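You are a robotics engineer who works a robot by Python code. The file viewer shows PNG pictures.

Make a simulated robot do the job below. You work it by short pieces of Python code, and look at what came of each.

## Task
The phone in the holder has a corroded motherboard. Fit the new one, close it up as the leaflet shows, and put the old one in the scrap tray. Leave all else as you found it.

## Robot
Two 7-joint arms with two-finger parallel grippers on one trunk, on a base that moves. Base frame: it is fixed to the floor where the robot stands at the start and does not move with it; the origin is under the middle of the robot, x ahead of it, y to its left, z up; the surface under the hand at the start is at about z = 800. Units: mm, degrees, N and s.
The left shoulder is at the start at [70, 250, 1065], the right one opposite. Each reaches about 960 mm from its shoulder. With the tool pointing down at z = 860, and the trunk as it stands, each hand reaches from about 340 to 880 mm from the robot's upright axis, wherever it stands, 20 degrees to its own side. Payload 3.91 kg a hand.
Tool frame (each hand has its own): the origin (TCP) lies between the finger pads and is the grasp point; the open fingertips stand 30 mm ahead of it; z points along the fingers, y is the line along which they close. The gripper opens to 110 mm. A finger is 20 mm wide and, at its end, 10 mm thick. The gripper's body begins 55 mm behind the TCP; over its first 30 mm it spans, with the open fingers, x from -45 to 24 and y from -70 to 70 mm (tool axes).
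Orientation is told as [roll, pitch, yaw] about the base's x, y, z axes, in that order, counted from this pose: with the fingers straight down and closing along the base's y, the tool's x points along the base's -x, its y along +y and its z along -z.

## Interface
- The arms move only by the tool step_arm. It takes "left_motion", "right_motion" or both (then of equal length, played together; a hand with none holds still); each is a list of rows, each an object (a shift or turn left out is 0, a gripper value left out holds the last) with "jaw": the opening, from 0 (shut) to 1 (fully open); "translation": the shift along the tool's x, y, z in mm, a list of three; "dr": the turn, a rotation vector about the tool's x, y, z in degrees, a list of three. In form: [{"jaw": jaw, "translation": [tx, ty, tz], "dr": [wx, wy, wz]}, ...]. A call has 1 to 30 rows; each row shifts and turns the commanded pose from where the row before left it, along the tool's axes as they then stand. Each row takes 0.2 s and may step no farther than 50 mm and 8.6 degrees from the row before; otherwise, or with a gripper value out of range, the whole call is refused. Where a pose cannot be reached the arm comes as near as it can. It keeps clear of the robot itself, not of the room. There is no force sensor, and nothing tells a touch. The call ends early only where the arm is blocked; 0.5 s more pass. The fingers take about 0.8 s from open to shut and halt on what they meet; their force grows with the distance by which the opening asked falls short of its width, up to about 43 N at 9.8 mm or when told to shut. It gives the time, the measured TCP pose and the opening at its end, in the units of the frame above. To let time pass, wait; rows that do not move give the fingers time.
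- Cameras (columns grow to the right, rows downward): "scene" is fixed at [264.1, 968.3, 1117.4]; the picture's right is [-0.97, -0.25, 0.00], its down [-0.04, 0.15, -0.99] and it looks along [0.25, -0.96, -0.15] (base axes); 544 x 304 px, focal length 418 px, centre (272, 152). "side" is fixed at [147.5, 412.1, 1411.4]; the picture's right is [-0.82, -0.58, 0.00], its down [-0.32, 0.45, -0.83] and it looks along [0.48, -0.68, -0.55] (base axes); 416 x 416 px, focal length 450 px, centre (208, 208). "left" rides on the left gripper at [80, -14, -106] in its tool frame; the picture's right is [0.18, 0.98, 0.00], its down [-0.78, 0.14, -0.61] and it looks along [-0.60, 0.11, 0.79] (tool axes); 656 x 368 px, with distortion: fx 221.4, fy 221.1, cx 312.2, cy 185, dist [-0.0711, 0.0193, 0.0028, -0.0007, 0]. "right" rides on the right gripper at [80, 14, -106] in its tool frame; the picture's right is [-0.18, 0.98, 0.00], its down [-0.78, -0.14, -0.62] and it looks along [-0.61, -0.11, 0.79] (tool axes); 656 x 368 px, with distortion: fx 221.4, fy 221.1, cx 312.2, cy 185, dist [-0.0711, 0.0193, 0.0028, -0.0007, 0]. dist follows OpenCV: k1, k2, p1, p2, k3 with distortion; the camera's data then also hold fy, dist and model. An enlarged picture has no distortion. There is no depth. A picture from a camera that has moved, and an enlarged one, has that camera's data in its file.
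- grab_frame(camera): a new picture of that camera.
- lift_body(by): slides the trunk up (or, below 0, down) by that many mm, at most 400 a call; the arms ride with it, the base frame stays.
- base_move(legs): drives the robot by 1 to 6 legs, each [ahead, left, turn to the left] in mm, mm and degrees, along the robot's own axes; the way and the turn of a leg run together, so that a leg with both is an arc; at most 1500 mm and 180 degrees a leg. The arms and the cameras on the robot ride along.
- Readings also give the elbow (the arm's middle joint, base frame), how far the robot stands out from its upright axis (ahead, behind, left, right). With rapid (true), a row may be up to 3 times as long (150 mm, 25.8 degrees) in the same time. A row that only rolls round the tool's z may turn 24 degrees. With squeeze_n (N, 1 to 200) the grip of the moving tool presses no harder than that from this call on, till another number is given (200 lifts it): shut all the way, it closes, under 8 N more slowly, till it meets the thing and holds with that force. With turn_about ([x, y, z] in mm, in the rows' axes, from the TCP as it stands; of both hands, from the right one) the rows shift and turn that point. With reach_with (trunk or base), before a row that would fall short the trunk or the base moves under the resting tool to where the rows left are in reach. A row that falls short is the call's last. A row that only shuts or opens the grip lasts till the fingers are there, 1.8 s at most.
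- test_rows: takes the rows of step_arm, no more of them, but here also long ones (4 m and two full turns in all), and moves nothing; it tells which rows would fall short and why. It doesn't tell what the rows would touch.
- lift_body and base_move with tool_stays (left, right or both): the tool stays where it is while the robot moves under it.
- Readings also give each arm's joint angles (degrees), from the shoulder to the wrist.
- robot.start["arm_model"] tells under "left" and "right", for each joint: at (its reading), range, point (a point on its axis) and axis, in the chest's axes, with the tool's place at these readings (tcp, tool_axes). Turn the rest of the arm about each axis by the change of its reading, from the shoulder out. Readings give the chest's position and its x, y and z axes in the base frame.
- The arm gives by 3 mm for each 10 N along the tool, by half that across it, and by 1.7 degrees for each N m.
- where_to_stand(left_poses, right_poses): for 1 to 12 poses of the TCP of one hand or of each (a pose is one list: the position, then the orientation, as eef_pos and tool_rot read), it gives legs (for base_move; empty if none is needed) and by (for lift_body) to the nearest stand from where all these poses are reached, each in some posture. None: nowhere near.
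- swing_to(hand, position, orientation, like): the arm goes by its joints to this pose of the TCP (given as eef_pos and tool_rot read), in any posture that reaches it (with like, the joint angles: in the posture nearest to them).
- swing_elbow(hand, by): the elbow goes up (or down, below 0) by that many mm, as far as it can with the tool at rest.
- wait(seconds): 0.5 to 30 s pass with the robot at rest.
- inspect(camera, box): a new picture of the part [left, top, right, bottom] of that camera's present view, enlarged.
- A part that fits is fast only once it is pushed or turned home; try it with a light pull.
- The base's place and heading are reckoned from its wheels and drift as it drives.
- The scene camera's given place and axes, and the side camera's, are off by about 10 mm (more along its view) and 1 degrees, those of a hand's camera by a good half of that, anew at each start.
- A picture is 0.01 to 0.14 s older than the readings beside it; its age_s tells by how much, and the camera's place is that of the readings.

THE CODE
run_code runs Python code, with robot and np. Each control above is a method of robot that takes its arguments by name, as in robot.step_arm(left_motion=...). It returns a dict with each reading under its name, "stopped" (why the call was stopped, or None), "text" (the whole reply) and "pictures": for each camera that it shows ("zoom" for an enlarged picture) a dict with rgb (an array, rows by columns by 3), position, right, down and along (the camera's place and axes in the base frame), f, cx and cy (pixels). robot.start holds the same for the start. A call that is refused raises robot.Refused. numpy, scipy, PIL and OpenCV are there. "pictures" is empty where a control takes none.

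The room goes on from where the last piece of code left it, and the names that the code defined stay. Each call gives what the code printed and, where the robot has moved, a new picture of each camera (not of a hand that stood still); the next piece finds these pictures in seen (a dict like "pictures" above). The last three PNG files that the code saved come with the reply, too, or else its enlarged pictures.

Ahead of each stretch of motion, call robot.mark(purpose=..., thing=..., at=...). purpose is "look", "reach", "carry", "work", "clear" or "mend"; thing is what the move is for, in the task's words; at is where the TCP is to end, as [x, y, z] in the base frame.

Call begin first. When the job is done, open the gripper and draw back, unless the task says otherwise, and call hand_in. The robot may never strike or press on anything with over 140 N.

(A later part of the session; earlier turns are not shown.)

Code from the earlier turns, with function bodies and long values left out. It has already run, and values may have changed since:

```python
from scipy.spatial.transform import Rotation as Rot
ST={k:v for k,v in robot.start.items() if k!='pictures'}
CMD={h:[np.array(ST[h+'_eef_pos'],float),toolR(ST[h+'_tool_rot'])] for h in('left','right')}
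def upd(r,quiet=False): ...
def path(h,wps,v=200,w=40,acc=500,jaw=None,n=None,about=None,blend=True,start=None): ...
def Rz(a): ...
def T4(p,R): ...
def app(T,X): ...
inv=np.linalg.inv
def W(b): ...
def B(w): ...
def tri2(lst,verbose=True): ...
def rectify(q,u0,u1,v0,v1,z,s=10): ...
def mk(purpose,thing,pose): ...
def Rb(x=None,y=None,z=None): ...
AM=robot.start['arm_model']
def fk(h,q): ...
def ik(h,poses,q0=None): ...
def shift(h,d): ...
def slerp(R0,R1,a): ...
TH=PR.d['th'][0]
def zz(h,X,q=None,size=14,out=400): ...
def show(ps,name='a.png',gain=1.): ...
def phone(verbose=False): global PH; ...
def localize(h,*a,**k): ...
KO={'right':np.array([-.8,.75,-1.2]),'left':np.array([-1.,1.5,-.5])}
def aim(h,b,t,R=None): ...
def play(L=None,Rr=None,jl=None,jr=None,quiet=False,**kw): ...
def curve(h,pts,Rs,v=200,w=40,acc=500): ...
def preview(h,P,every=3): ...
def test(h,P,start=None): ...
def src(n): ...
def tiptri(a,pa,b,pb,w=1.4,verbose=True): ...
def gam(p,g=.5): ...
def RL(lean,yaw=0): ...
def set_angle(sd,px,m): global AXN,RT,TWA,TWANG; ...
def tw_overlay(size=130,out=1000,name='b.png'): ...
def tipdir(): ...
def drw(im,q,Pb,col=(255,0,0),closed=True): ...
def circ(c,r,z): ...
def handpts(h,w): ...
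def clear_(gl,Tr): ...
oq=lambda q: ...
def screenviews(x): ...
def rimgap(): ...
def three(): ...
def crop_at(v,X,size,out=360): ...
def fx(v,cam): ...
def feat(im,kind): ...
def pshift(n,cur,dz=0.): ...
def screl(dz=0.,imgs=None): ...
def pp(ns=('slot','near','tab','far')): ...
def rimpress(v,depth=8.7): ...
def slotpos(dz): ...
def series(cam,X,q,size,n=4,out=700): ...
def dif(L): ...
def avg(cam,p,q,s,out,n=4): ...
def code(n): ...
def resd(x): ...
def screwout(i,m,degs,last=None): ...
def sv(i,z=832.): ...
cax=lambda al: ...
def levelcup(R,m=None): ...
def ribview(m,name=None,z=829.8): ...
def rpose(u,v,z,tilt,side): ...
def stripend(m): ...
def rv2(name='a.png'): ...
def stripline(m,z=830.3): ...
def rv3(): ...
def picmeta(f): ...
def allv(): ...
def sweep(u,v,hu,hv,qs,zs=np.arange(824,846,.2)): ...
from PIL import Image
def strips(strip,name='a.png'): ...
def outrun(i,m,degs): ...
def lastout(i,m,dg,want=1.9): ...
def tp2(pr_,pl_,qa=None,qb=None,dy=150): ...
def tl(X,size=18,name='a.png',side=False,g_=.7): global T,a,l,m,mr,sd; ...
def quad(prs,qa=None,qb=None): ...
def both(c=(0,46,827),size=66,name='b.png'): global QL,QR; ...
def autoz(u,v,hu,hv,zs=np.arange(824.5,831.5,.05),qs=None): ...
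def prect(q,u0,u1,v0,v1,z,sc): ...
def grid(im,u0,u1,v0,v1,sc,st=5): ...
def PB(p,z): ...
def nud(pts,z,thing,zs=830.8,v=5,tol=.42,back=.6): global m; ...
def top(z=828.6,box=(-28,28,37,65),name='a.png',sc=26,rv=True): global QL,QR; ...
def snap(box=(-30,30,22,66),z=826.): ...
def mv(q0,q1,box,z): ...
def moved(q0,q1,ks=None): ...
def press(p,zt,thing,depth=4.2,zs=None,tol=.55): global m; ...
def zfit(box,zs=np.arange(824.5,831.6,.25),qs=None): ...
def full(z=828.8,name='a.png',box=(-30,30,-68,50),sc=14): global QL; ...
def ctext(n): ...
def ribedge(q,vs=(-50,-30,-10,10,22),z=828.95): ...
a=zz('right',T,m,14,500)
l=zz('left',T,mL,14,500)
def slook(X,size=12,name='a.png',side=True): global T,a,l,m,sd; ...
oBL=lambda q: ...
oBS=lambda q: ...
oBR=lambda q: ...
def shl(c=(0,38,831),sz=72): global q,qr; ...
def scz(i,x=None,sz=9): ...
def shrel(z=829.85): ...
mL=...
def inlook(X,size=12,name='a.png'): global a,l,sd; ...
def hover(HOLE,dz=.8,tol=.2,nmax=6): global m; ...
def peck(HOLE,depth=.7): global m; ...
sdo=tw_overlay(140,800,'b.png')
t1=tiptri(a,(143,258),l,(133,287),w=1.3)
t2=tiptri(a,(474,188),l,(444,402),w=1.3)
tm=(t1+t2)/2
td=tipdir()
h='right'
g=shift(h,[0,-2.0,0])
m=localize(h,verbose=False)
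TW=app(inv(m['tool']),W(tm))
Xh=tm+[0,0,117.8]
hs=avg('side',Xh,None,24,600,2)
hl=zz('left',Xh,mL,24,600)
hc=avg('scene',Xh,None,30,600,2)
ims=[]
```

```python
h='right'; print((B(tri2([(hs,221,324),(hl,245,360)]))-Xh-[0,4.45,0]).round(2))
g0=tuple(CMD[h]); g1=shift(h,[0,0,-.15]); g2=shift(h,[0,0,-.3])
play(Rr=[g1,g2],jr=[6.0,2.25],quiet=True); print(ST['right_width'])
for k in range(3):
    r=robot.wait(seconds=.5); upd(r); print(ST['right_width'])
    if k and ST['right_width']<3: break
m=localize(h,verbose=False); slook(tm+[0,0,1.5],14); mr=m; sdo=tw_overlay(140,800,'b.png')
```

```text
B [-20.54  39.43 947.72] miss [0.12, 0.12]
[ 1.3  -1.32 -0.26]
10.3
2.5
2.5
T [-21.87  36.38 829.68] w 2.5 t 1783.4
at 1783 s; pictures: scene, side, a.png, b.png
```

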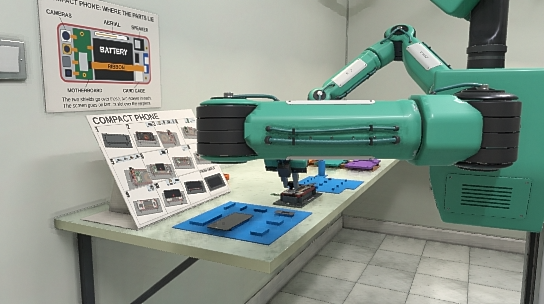

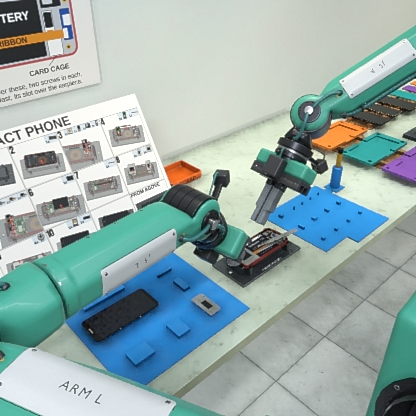

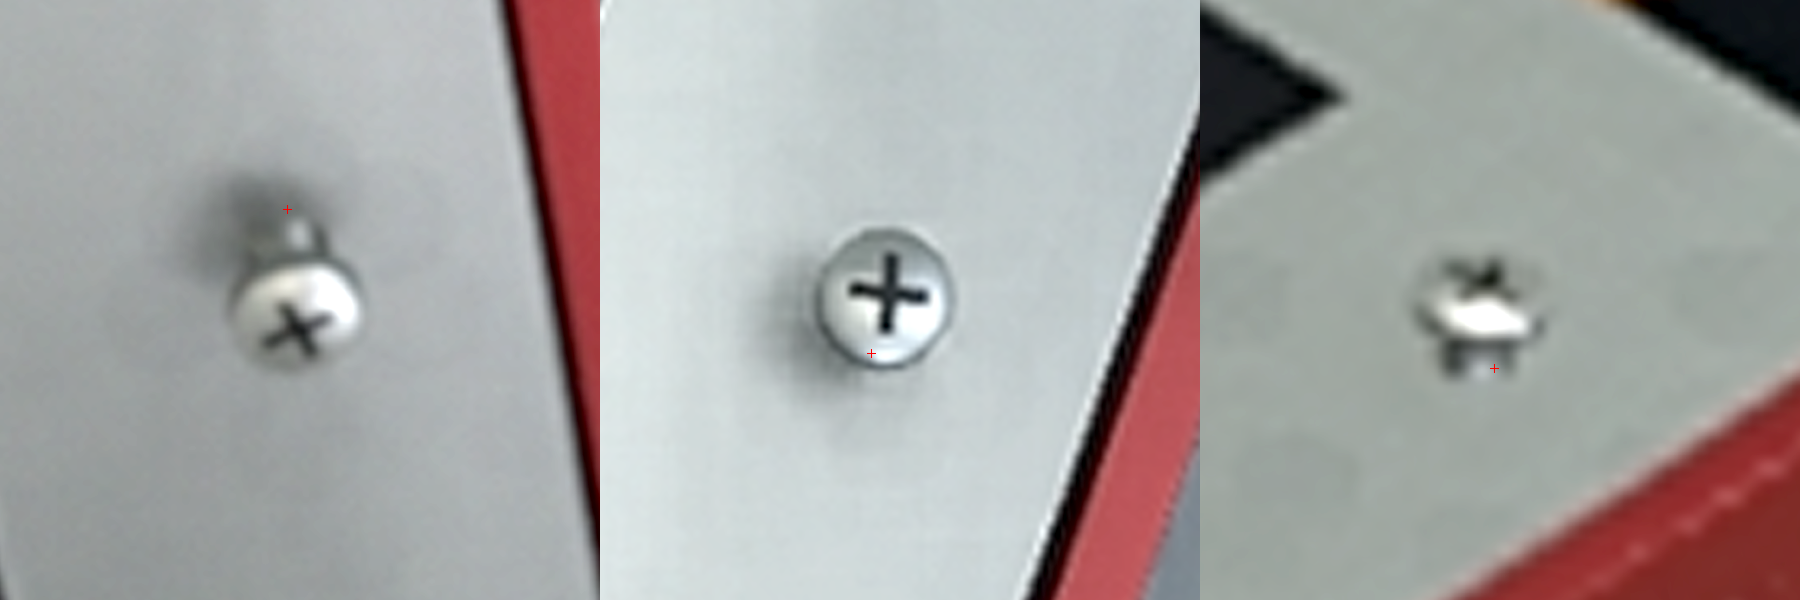

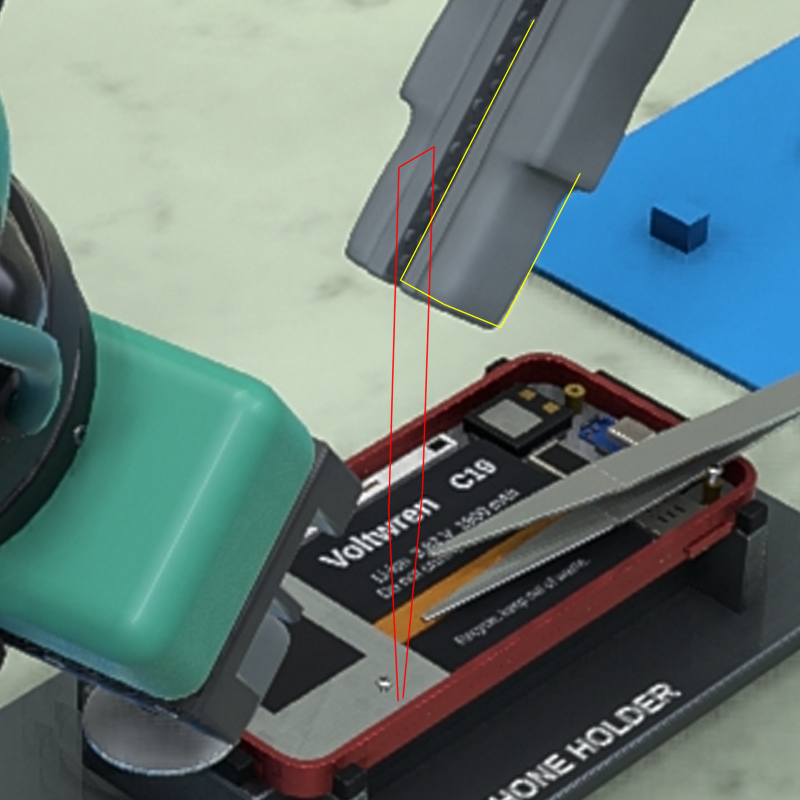

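```python
phone(True)
QS=avg('side',[-15,-45,832],None,150,1400,3); Image.fromarray(gam(QS,.75)).save('a.png')
QL=avg('left',[-10,-40,830],mL,170,1400,2); Image.fromarray(gam(QL,.75)).save('b.png')
QC=avg('scene',[-15,-45,834],None,110,1200,3); QR=avg('right',[-10,-10,830],m,110,800,1)
Image.fromarray(np.concatenate([gam(QC,.75)[200:1000],gam(QR,.75)],1)).save('c.png')
```

```text
phone [-0.03 -0.19 -0.08] [('of', 12, np.float64(-0.04)), ('or', 20, np.float64(0.0)), ('in', 28, np.float64(0.02)), ('il', 5, np.float64(-0.14))]
at 1783 s; pictures: a.png, b.png, c.png
```

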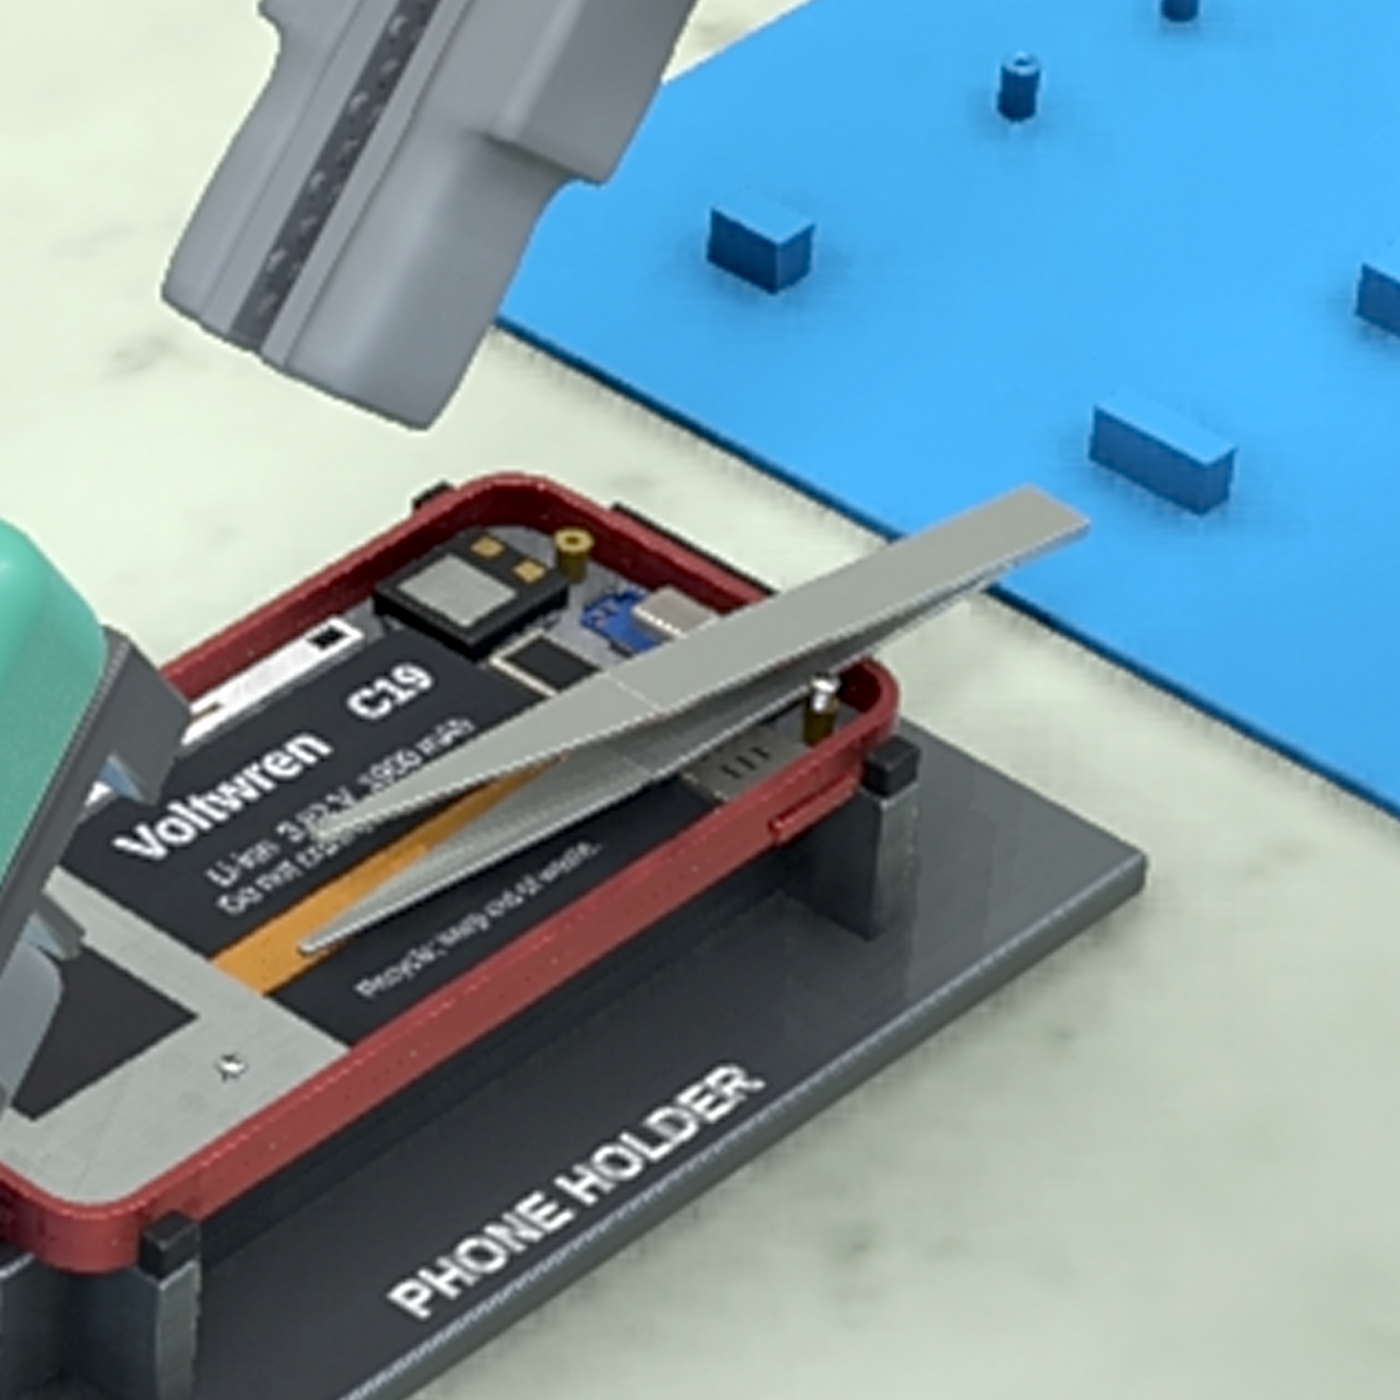

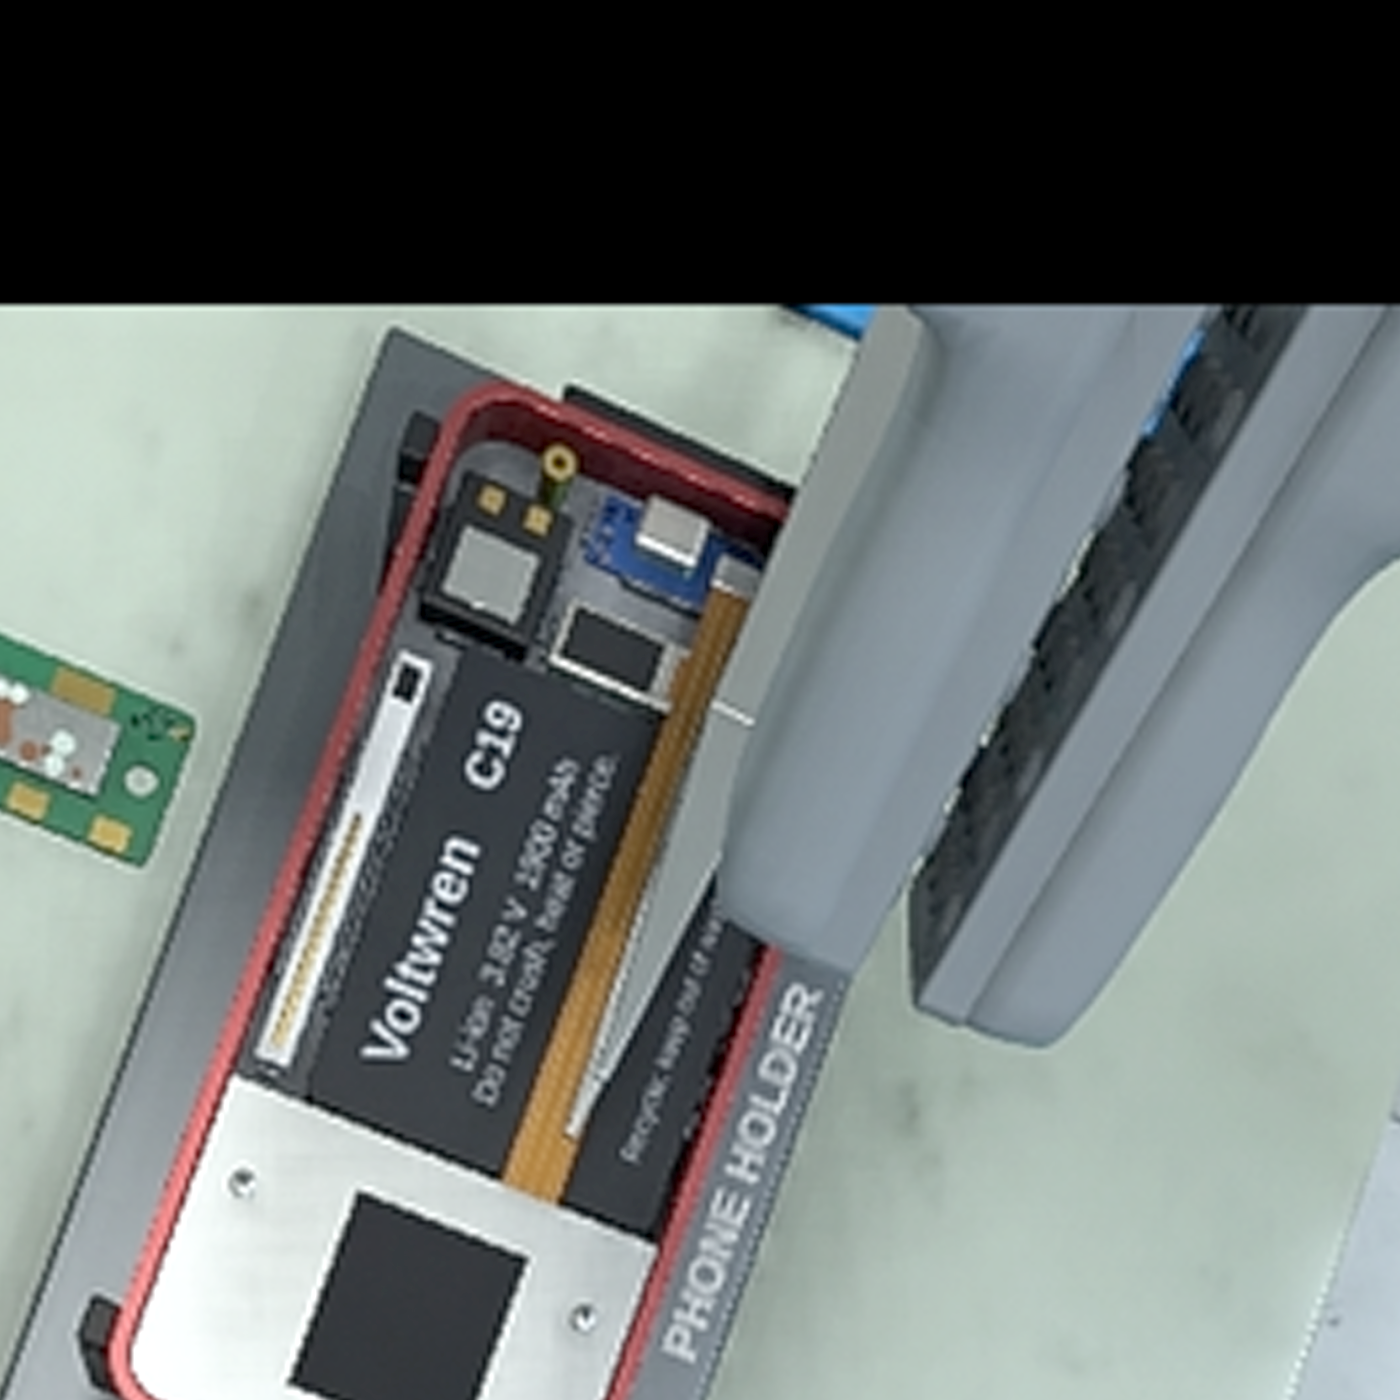

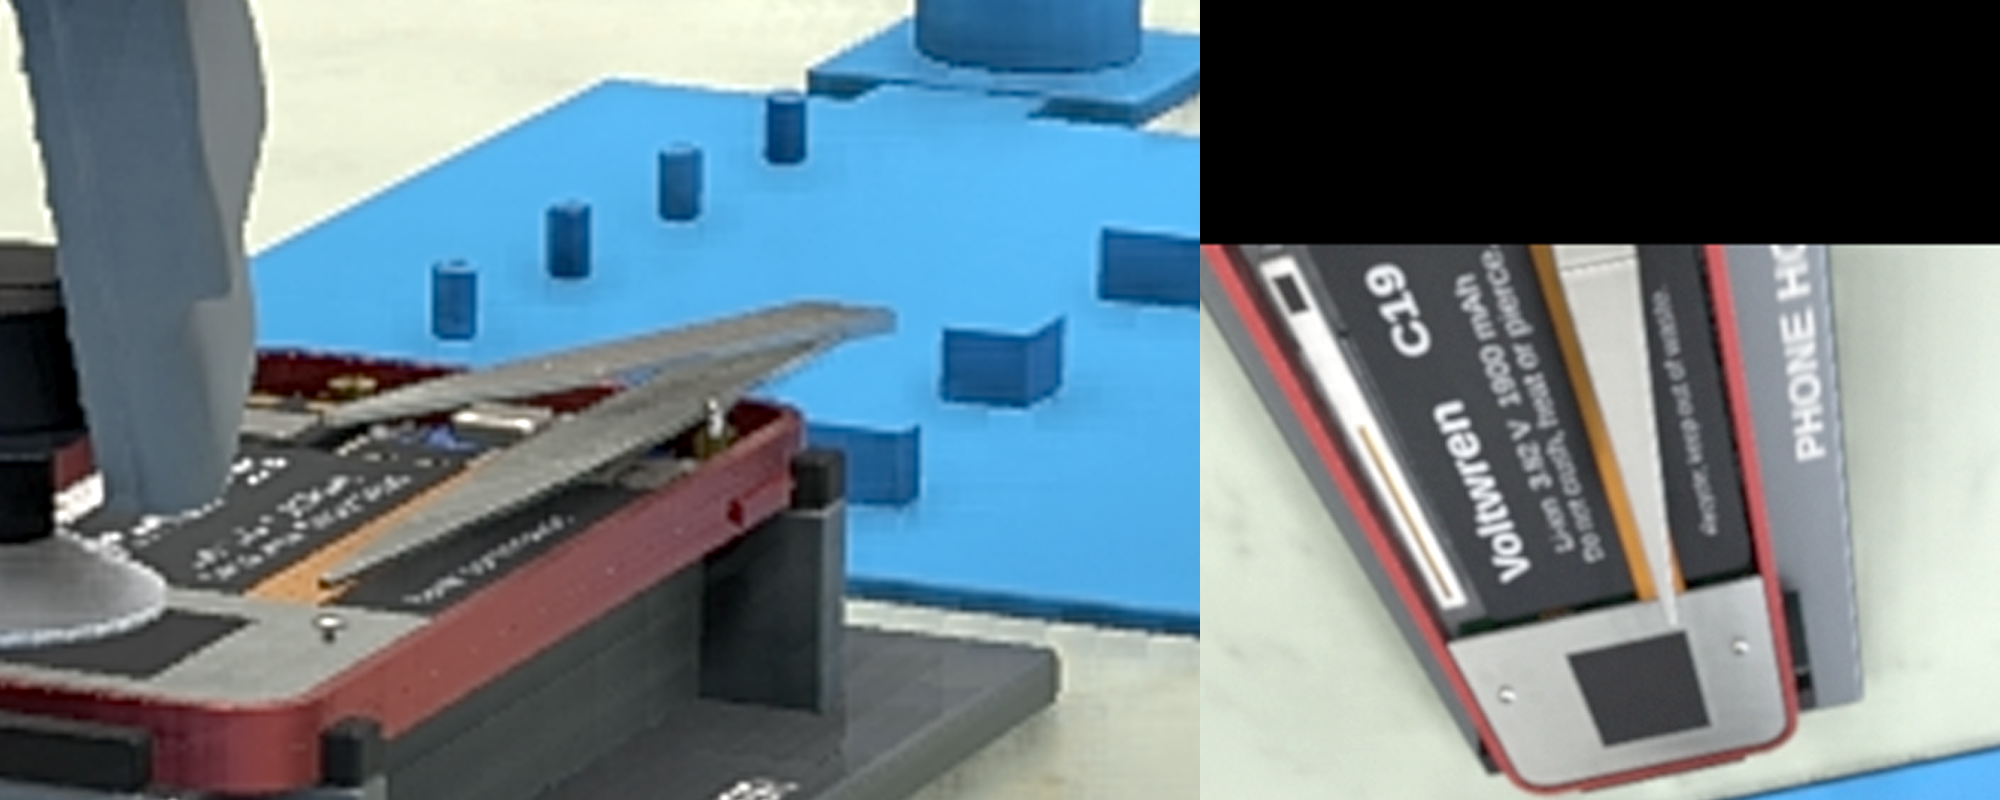

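```python
hf=B(tri2([(QS,1031,486),(QC,808,502)])); hn=B(tri2([(QS,1088,521),(QC,893,510)]))
lt=B(tri2([(QS,300,948),(QL,572,1132),(QC,320,783)])); ut=B(tri2([(QS,315,835),(QL,600,1080),(QR,470,623)])); cf=B(tri2([(QS,607,675),(QL,707,702),(QR,360,271)]))
X=PB((-21.9,-57),831); ks=[avg('side',X,None,16,700,4),avg('scene',X,None,22,700,5)]; ims=[]
for k in ks:
    im=gam(k,.7).copy(); drw(im,k,circ(X[:2],1.5,831.4)); ims.append(im)
show(ims,'a.png')
k=avg('side',[-40,-110,800],None,260,1300,1); Image.fromarray(gam(dict(rgb=rectify(k,-160,40,-260,0,798.6,5)),.8)).save('b.png')
print(TH,W([0,0,830]),ST['right_joints'] if 'right_joints' in ST else [k for k in ST]); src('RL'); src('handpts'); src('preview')
```

```text
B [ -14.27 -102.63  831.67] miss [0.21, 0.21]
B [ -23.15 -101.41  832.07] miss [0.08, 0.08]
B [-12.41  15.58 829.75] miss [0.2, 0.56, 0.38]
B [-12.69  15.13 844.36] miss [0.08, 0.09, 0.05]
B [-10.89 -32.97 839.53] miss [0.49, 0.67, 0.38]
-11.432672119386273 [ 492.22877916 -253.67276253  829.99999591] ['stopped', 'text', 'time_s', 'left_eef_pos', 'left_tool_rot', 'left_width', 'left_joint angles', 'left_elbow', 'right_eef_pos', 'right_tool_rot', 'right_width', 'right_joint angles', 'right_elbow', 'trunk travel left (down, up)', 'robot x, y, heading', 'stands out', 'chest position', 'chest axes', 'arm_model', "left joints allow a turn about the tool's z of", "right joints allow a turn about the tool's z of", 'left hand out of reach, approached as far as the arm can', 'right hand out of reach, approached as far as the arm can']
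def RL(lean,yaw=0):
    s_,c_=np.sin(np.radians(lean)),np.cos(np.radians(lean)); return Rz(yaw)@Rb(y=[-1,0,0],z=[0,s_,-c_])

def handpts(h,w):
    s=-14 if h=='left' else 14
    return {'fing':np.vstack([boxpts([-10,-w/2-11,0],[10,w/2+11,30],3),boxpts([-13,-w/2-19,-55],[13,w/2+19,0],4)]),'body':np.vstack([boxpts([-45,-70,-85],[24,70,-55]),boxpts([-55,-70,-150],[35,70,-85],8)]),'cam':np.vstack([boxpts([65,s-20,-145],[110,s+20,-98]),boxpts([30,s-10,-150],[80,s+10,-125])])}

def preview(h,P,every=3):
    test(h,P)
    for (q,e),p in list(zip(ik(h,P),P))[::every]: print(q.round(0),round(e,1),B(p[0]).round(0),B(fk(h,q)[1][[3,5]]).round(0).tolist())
at 1783 s; pictures: a.png, b.png
```

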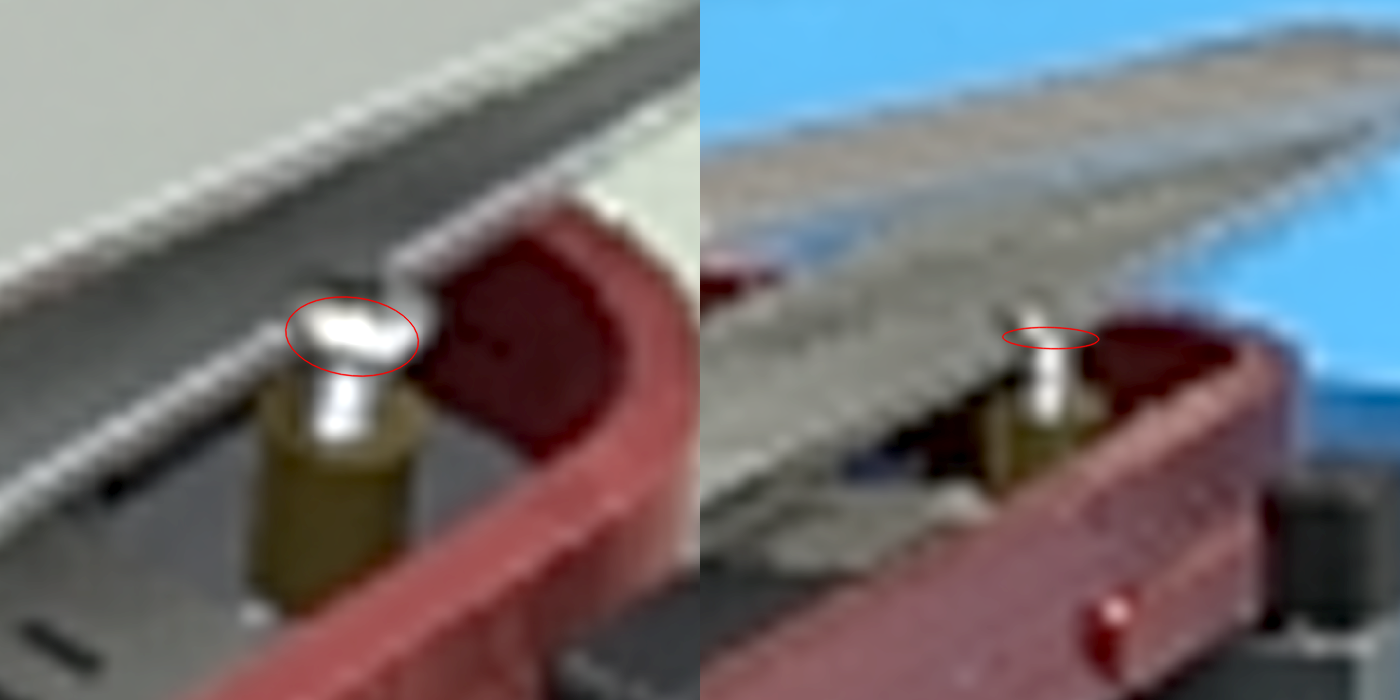

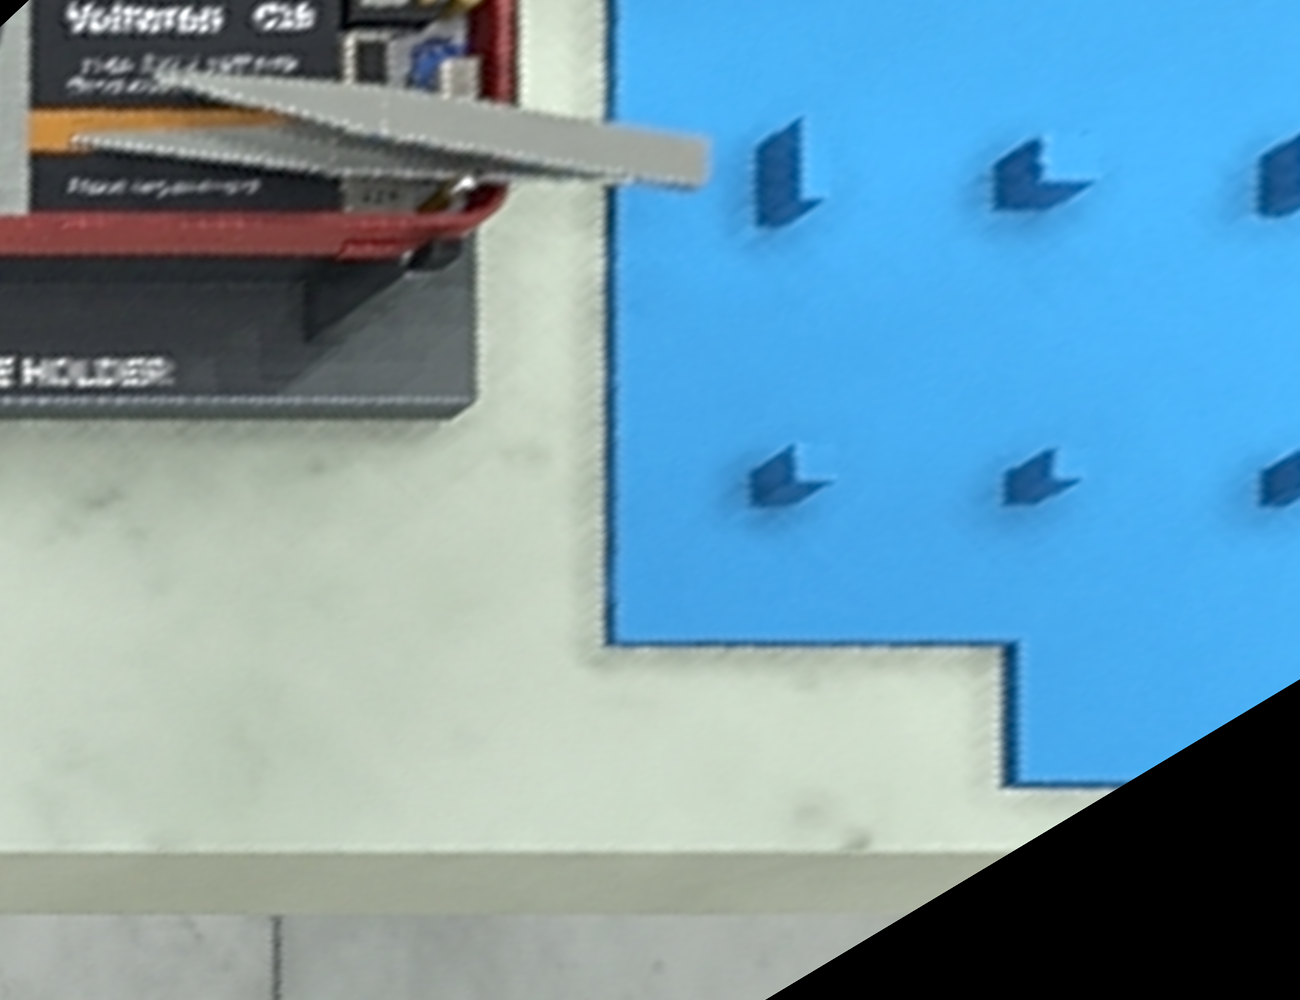

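```python
h='right'; heel=(hf+hn)/2; ev=(lt+ut)/2-heel; ev[2]=0; ev/=np.linalg.norm(ev); nv=np.array([ev[1],-ev[0],0]); Zv=np.array([0,0,1.])
def RDg(dl,ev=ev):
    nv=np.array([ev[1],-ev[0],0]); c,s=np.cos(np.radians(dl)),np.sin(np.radians(dl)); return Rb(y=list(-(s*nv+c*Zv)),z=list(c*nv-s*Zv))
GP=np.array([0,0,24.5]); G=heel+ev*11+[0,0,0]; G[2]=832.4; print(G.round(2))
HR=handpts('right',16); R30=RDg(30); KO[h]=np.array([.3,-1.5,.2])
pre=G-Rz(-TH)@R30[:,2]*24; gA=aim(h,pre,GP,R30); gG=aim(h,G,GP,R30)
cur=B(app(m['tool'],GP)); print(cur.round(1))
P=curve(h,[aim(h,[-35,-20,925],GP,slerp(CMD[h][1],R30,.3))[0],aim(h,[-55,-90,885],GP,R30)[0],gA[0]],[(.75,R30),(1,R30)],v=90,w=35,acc=200); print(len(P))
preview(h,P+[gG],2)
allp=np.vstack(list(HR.values())); print([round(B(allp@R.T+p)[:,2].min()) for p,R in P+[gG]]); print([clear_(tuple(CMD['left']),T4(*g))[0][0] for g in P[::3]])
```

```text
[-18.13 -91.04 832.4 ]
[-21.6  29.8 921.5]
15
right hand would fall short: row 7, 8, 9, 10, 11, 12, 13, 14, 16 (row 7: joint 1, 7 at its end (1 is at the shoulder); short by 10.0 mm and 6.0 degrees; the last pose is in reach with the trunk moved by 50.0 mm; with reach_with the robot looks for a place from which the rows are in reach)
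[-39. 138.  28. 120. -22.  31. 110.] 0.0 [-23.  13. 941.] [[-229.0, -341.0, 1292.0], [-27.0, -103.0, 1091.0]]
[-30. 143.  19. 127. -27.  19. 114.] 0.0 [-32.  -5. 943.] [[-257.0, -316.0, 1338.0], [-67.0, -104.0, 1101.0]]
[-24. 147.  13. 135. -81.  10. 165.] 0.1 [-42. -26. 941.] [[-281.0, -298.0, 1366.0], [-114.0, -102.0, 1100.0]]
[ -66.  111.   68.  141. -114.   59.  172.] 10.2 [-53. -46. 931.] [[-278.0, -452.0, 1123.0], [-152.0, -105.0, 1084.0]]
[ -66.  108.   64.  144. -127.   62.  172.] 30.8 [-62. -63. 917.] [[-292.0, -459.0, 1115.0], [-171.0, -112.0, 1065.0]]
[ -66.  108.   58.  144. -138.   64.  172.] 58.3 [-71. -79. 901.] [[-294.0, -460.0, 1112.0], [-173.0, -118.0, 1040.0]]
[ -66.  105.   50.  144. -150.   59.  172.] 63.5 [-66. -87. 871.] [[-311.0, -468.0, 1102.0], [-180.0, -135.0, 1005.0]]
[ -66.  105.   48.  144. -153.   58.  172.] 63.8 [-60. -87. 856.] [[-315.0, -470.0, 1100.0], [-183.0, -139.0, 994.0]]
[911, 910, 909, 908, 905, 900, 894, 888, 882, 876, 869, 854, 838, 827, 823, 811]
[52, 75, 95, 119, 131]
at 1783 s; pictures: scene, side
```

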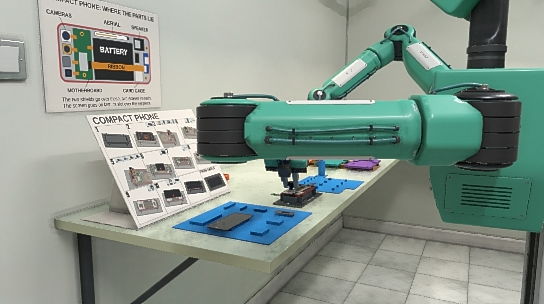

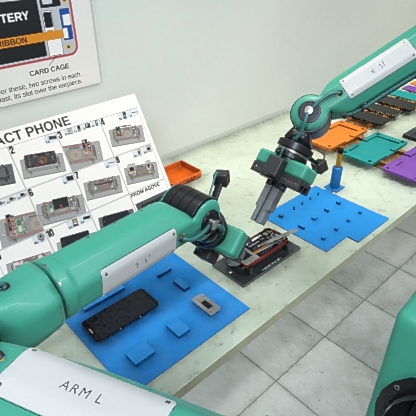

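```python
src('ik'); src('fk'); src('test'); print(ST['right_joint angles'],ST['trunk travel left (down, up)'],B(np.array(ST['chest position'])))
am=robot.start['arm_model']['right']; print([ (j['range']) for j in am['joints']] if 'joints' in am else am.keys())
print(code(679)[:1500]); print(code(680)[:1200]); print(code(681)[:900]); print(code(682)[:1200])
```

```text
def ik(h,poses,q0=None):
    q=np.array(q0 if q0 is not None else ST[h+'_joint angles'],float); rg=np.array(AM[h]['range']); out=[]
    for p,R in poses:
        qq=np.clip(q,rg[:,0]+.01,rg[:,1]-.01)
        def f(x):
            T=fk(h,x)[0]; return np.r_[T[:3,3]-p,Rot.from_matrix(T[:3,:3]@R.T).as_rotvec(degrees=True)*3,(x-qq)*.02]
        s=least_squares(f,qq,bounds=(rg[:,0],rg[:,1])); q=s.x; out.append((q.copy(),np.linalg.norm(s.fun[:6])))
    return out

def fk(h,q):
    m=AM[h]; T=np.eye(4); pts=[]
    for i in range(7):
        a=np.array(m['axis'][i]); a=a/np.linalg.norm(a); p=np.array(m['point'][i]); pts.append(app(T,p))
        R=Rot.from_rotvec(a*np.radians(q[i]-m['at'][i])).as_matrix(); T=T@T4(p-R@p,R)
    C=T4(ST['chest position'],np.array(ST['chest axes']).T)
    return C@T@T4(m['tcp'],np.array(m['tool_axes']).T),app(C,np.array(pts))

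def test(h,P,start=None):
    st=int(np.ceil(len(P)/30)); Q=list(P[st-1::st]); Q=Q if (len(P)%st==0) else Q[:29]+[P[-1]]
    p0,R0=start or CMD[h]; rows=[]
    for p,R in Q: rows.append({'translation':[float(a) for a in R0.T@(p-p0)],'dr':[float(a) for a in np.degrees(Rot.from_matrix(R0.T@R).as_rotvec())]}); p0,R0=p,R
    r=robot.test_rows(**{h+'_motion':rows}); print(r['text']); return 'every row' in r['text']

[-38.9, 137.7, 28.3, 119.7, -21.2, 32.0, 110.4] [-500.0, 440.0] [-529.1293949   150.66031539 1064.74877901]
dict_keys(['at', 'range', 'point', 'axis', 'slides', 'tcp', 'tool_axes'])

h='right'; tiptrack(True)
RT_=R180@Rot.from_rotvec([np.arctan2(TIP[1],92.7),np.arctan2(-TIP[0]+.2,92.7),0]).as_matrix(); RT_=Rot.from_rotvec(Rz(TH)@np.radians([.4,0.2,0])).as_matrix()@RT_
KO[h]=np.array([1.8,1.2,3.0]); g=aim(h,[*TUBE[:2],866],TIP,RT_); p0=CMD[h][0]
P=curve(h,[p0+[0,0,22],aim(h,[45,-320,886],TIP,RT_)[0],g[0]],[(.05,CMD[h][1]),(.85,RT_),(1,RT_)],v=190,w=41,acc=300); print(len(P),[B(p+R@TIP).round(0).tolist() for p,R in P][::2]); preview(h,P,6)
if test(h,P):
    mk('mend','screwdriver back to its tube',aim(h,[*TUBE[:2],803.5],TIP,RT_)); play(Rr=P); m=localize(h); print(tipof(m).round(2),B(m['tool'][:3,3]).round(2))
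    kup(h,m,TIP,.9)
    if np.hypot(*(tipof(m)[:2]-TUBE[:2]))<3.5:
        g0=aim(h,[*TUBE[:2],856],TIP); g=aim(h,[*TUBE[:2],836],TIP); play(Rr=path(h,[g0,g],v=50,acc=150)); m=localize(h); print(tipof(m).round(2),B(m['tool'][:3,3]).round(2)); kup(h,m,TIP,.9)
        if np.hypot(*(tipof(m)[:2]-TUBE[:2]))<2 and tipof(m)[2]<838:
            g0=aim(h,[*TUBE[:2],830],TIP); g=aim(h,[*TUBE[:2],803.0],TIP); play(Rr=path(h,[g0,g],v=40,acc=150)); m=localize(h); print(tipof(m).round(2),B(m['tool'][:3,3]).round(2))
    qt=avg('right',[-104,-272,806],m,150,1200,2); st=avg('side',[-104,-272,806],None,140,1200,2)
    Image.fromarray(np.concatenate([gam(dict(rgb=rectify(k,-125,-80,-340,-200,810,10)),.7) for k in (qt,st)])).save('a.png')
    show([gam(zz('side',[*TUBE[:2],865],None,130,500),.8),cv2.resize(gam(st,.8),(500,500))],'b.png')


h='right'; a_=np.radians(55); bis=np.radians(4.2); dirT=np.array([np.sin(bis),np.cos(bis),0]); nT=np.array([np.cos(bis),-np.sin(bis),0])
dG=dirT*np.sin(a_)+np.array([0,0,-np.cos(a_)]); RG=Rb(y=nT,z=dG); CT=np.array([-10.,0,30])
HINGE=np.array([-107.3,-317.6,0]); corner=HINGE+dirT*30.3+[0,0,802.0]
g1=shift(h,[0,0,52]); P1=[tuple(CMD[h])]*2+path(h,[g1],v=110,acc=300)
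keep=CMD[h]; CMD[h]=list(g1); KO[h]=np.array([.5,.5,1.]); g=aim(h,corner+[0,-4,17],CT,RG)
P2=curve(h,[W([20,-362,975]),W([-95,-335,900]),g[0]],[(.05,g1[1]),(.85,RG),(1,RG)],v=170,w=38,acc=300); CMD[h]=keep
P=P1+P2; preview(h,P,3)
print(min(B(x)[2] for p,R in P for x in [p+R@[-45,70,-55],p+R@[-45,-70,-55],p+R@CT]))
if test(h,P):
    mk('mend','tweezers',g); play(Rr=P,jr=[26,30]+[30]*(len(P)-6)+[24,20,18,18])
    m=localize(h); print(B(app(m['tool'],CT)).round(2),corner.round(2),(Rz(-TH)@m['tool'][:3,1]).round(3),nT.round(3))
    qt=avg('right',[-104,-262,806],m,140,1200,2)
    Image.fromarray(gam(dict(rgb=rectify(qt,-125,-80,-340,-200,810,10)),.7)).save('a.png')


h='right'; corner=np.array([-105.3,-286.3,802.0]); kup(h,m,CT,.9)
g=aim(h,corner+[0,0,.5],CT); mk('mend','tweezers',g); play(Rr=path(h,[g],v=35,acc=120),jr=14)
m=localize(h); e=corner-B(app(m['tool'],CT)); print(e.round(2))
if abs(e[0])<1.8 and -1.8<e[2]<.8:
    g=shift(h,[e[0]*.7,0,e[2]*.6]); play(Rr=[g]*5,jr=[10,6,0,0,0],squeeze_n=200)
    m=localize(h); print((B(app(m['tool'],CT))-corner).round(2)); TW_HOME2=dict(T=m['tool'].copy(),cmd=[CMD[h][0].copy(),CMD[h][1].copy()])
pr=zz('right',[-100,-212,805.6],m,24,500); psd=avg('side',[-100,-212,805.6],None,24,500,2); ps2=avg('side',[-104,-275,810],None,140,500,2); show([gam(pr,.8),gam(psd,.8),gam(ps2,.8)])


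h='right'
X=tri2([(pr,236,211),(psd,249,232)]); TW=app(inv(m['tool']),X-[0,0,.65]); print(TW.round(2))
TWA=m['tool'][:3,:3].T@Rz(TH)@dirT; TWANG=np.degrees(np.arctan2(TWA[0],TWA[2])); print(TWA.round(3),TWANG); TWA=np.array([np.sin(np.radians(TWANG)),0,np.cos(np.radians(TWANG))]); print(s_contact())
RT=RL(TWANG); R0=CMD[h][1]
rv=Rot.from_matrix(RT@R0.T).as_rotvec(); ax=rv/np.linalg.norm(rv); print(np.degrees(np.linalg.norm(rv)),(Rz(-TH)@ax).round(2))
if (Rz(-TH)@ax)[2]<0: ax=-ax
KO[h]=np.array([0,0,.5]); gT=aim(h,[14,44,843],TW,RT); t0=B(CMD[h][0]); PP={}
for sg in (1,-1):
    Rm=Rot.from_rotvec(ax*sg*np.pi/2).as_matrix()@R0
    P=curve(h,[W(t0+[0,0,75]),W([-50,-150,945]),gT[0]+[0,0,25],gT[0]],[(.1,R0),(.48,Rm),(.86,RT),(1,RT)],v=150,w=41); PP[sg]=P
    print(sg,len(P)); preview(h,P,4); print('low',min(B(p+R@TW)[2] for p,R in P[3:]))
at 1783 s; pictures: none, as the robot has not moved
```

```python
print(AM['right']['range'])
rng=np.random.default_rng(1); rg=np.array(AM['right']['range'],float)
def RDs(dl,side,flip,ev=ev):
    nv=np.array([ev[1],-ev[0],0])*side; c,s=np.cos(np.radians(dl)),np.sin(np.radians(dl)); return Rb(y=list(-flip*side*(s*nv+c*Zv)),z=list(c*nv-s*Zv))
for side in (1,-1):
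  for flip in (1,-1):
    for dz in ((0,100,180) if side==1 else (0,)):
        R=RDs(30,side,flip); p=W(G)-R@GP-[0,0,dz]; sols=[]
        for k in range(14):
            q0=rg[:,0]+(rg[:,1]-rg[:,0])*rng.uniform(.1,.9,7) if k else None
            q,e=ik('right',[(p,R),(p,R)],q0)[-1]
            if e<1: sols.append((round(float(np.minimum(q-rg[:,0],rg[:,1]-q).min())),q.round(0).tolist(),(B(fk('right',q)[1][3])+[0,0,dz]).round(0).tolist()))
        print('side',side,'flip',flip,'dz',dz,'cam v',(Rz(-TH)@R[:,0]).round(1)[1],len(sols)); [print('   ',s_) for s_ in sorted(sols,reverse=True)[:3]]
```

```text
[[-66.0, 170.0], [-23.0, 147.0], [-147.0, 147.0], [2.0, 144.0], [-164.0, 164.0], [-115.0, 115.0], [-172.0, 172.0]]
side 1 flip 1 dz 0 cam v -1.0 0
side 1 flip 1 dz 100 cam v -1.0 8
    (9, [84.0, 56.0, -132.0, 135.0, -10.0, -82.0, 28.0], [-195.0, -402.0, 1126.0])
    (9, [42.0, 63.0, -84.0, 135.0, -13.0, -77.0, 5.0], [-293.0, -432.0, 1018.0])
    (9, [23.0, 60.0, -62.0, 135.0, -14.0, -75.0, -6.0], [-336.0, -426.0, 972.0])
side 1 flip 1 dz 180 cam v -1.0 7
    (19, [45.0, 59.0, -97.0, 125.0, -21.0, -74.0, 15.0], [-273.0, -416.0, 1084.0])
    (19, [4.0, 51.0, -48.0, 125.0, -24.0, -64.0, -10.0], [-399.0, -393.0, 984.0])
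    (19, [-8.0, 42.0, -32.0, 125.0, -23.0, -59.0, -24.0], [-456.0, -353.0, 940.0])
side 1 flip -1 dz 0 cam v 1.0 0
side 1 flip -1 dz 100 cam v 1.0 5
    (9, [-10.0, 33.0, -19.0, 135.0, -13.0, -66.0, 136.0], [-474.0, -310.0, 829.0])
    (9, [-15.0, -6.0, 4.0, 135.0, -4.0, -59.0, 88.0], [-535.0, -55.0, 776.0])
    (1, [50.0, 63.0, -93.0, 135.0, -13.0, -78.0, -171.0], [-276.0, -432.0, 1037.0])
side 1 flip -1 dz 180 cam v 1.0 10
    (19, [-16.0, 27.0, -18.0, 125.0, -20.0, -53.0, 136.0], [-517.0, -274.0, 894.0])
    (7, [25.0, 58.0, -74.0, 125.0, 157.0, 70.0, 4.0], [-328.0, -416.0, 1040.0])
    (7, [22.0, 57.0, -70.0, 125.0, 157.0, 70.0, 3.0], [-336.0, -414.0, 1033.0])
side -1 flip 1 dz 0 cam v -1.0 8
    (6, [100.0, 35.0, -128.0, 77.0, 145.0, -109.0, -52.0], [-101.0, -288.0, 1113.0])
    (0, [104.0, -23.0, 136.0, 77.0, 34.0, 108.0, 61.0], [-91.0, 72.0, 1142.0])
    (0, [104.0, -23.0, 136.0, 77.0, 34.0, 108.0, 61.0], [-91.0, 72.0, 1142.0])
side -1 flip -1 dz 0 cam v 1.0 8
    (0, [104.0, -23.0, 136.0, 77.0, 33.0, 108.0, -119.0], [-91.0, 72.0, 1142.0])
    (0, [91.0, 39.0, -111.0, 77.0, 137.0, -115.0, 135.0], [-111.0, -311.0, 1064.0])
    (0, [91.0, 39.0, -111.0, 77.0, 137.0, -115.0, 135.0], [-111.0, -311.0, 1064.0])
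at 1783 s; pictures: none, as the robot has not moved
```

```python
h='right'
for dl in (45,38,32):
    R_=RDs(dl,-1,1); pre=G-Rz(-TH)@R_[:,2]*24; gA=aim(h,pre,GP,R_); gG=aim(h,G,GP,R_)
    P=curve(h,[aim(h,[-10,-20,925],GP,slerp(CMD[h][1],R_,.3))[0],aim(h,[12,-90,885],GP,R_)[0],gA[0]],[(.75,R_),(1,R_)],v=90,w=35,acc=200); print(dl,len(P))
    preview(h,P+[gG],5); print(ik(h,P+[gG])[-1])
    print([round(B(allp@R.T+p)[:,2].min()) for p,R in (P+[gG])[-3:]],B(allp@gG[1].T+gG[0]).max(0).round(0))
```

```text
45 13
every row is in reach
[-40. 138.  29. 118. -21.  34. 110.] 0.0 [-21.  13. 941.] [[-224.0, -340.0, 1288.0], [-18.0, -103.0, 1092.0]]
[-47. 147.  29.  98. -22.  71. 116.] 0.0 [  5. -46. 933.] [[-174.0, -287.0, 1284.0], [86.0, -103.0, 1095.0]]
[-66. 147.  41.  83. -35.  97. 124.] 1.1 [ 21. -91. 881.] [[-117.0, -281.0, 1191.0], [154.0, -99.0, 1016.0]]
(array([-66.        , 147.        ,  37.5811539 ,  87.30480391, -34.66772799,  90.85100332, 123.74243555]), np.float64(1.4011693682488506))
[835, 832, 815] [ 157.  -36. 1005.]
38 14
right hand would fall short: row 11, 12, 14 (row 11: joint 1, 2 at its end (1 is at the shoulder); short by 14.0 mm and 3.0 degrees; another posture of the arm reaches the last pose; with reach_with the robot looks for a place from which the rows are in reach)
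[-40. 138.  29. 118. -21.  34. 110.] 0.0 [-21.  13. 941.] [[-224.0, -340.0, 1288.0], [-18.0, -103.0, 1091.0]]
[-47. 147.  29.  98. -19.  71. 114.] 0.0 [  3. -42. 936.] [[-173.0, -287.0, 1283.0], [88.0, -105.0, 1093.0]]
[-66. 147.  41.  81. -31. 101. 124.] 14.3 [ 27. -88. 893.] [[-117.0, -281.0, 1191.0], [163.0, -106.0, 1022.0]]
(array([-66.        , 147.        ,  35.87980808,  86.31331437, -31.00582315,  92.94419669, 122.03374411]), np.float64(16.414499804821766))
[832, 829, 814] [165. -37. 995.]
32 15
right hand would fall short: row 11, 12, 13, 14 (row 11: joint 1, 2 at its end (1 is at the shoulder); short by 13.0 mm and 7.0 degrees; another posture of the arm reaches the last pose; with reach_with the robot looks for a place from which the rows are in reach)
[-40. 138.  29. 118. -21.  34. 110.] 0.0 [-21.  13. 941.] [[-224.0, -340.0, 1287.0], [-18.0, -103.0, 1091.0]]
[-47. 147.  29.  98. -17.  71. 112.] 0.0 [  2. -38. 937.] [[-173.0, -287.0, 1283.0], [88.0, -107.0, 1092.0]]
[-66. 147.  41.  80. -28. 103. 124.] 19.4 [ 27. -82. 902.] [[-117.0, -281.0, 1191.0], [166.0, -109.0, 1024.0]]
[-66. 147.  34.  86. -28.  95. 121.] 29.4 [  2. -91. 845.] [[-117.0, -283.0, 1189.0], [137.0, -119.0, 974.0]]
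(array([-66.        , 147.        ,  34.45139922,  85.67319751, -28.06090453,  94.72715649, 120.96290865]), np.float64(29.408537949893333))
[829, 826, 813] [169. -38. 984.]
at 1783 s; pictures: scene, side
```

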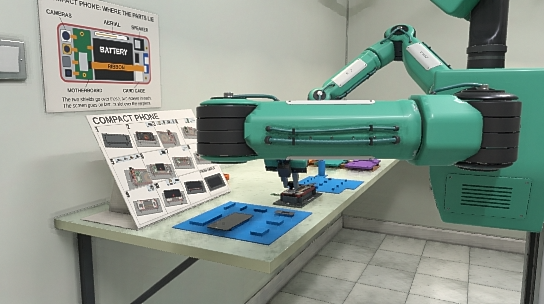

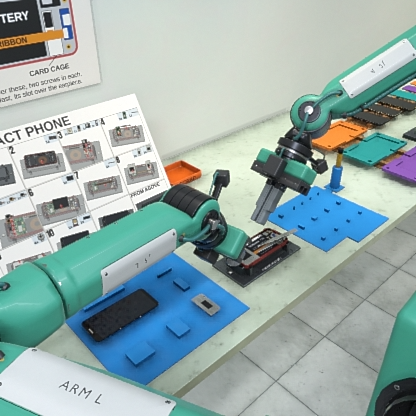

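```python
h='right'
def RDp(dl,pt,side=-1,ev=ev):
    R_=RDs(dl,side,1,ev); return R_@Rot.from_rotvec([0,-np.radians(pt),0]).as_matrix()
print((Rz(-TH)@RDp(90,30)).round(2),(Rz(-TH)@RL(30)).round(2))
for side in (-1,1):
 for dl,pt in ((40,-20),(40,20),(40,35),(32,25),(32,40),(25,40)):
    R_=RDp(dl,pt,side); pre=G-Rz(-TH)@R_[:,2]*24; gA=aim(h,pre,GP,R_); gG=aim(h,G,GP,R_)
    P=curve(h,[aim(h,[-15,-20,925],GP,slerp(CMD[h][1],R_,.3))[0],aim(h,pre+[0,0,35],GP,R_)[0],gA[0]],[(.75,R_),(1,R_)],v=90,w=35,acc=200)
    o=ik(h,P+[gG]); print(side,dl,pt,'err',round(max(e for q,e in o),1),o[-1][0].round(0),'low',round(B(allp@gG[1].T+gG[0])[:,2].min()))
```

```text
[[-0.05 -1.    0.03]
 [-0.86  0.05  0.5 ]
 [-0.5   0.   -0.87]] [[-0.   -1.    0.  ]
 [-0.87 -0.    0.5 ]
 [-0.5   0.   -0.87]]
-1 40 -20 err 45.3 [-66. 147.  43.  93. -47.  97. 128.] low 812
-1 40 20 err 0.0 [-63. 147.  25.  85. -13.  86. 112.] low 812
-1 40 35 err 0.0 [-64. 139.  26.  88.  -6.  81. 110.] low 811
-1 32 25 err 4.0 [-66. 147.  23.  82.  -5.  91. 111.] low 806
-1 32 40 err 0.0 [-66. 141.  22.  85.   3.  86. 109.] low 797
-1 25 40 err 5.7 [-66. 147.  14.  82.  12.  91. 107.] low 788
1 40 -20 err 83.2 [ -66.  121.   53.  138. -134.   78.  172.] low 812
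1 40 20 err 6.1 [-42. 133.   4. 141. -12. -43.  56.] low 812
1 40 35 err 0.0 [-39. 129.  -3. 135. -49. -30.  82.] low 811
1 32 25 err 5.5 [-45. 132.   1. 140. -31. -49.  64.] low 806
1 32 40 err 0.0 [-41. 116.   0. 133. -59. -28.  77.] low 797
1 25 40 err 0.0 [-45. 116.   1. 133. -63. -35.  73.] low 788
at 1783 s; pictures: none, as the robot has not moved
```

```python
h='right'; RP=RDp(41,22); GP=np.array([4.5,0,25.0]); G=heel+ev*8; G[2]=832.2; HR=handpts('right',22); allp=np.vstack(list(HR.values()))
zt=Rz(-TH)@RP[:,2]; pre=G-zt*17; gA=aim(h,pre,GP,RP); gG=aim(h,G,GP,RP)
P=curve(h,[aim(h,[-12,-20,925],GP,slerp(CMD[h][1],RP,.3))[0],aim(h,pre+[6,-3,35],GP,RP)[0],gA[0]],[(.75,RP),(1,RP)],v=90,w=33,acc=200)
print(len(P),[round(B(allp@R.T+p)[:,2].min()) for p,R in P+[gG]],ik(h,P+[gG])[-1][0].round(0))
if test(h,P+[gG]):
    mk('mend','tweezers',gG); play(Rr=P,jr=22,quiet=True,squeeze_n=200); m=localize(h); print(B(app(m['tool'],GP)).round(2),pre.round(2),ST['right_width'])
    X=heel+ev*12; qa=avg('right',X,m,70,900,2); qb=avg('side',X,None,70,900,2); show([gam(qa,.8),gam(qb,.8)],'a.png')
    ql=avg('left',X+[0,15,0],mL,90,800,2); qc=avg('scene',X,None,70,800,3); show([gam(ql,.8),gam(qc,.8)],'b.png')
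```

```text
13 [911, 911, 910, 907, 901, 892, 882, 874, 865, 852, 836, 825, 821, 811] [-62. 146.  24.  86. -11.  84. 111.]
every row is in reach
right loc n 11 0 8 med 0.05 None 0.68 sd 0.11 B [  12.48 -106.35  858.19] -cmd [ 1.04 -0.63 -0.48] [-0.02  0.29  0.43]
[  -6.13 -100.33  841.97] [  -6.75 -101.02  842.54] 21.6
at 1786 s; pictures: scene, right, side, a.png, b.png
```

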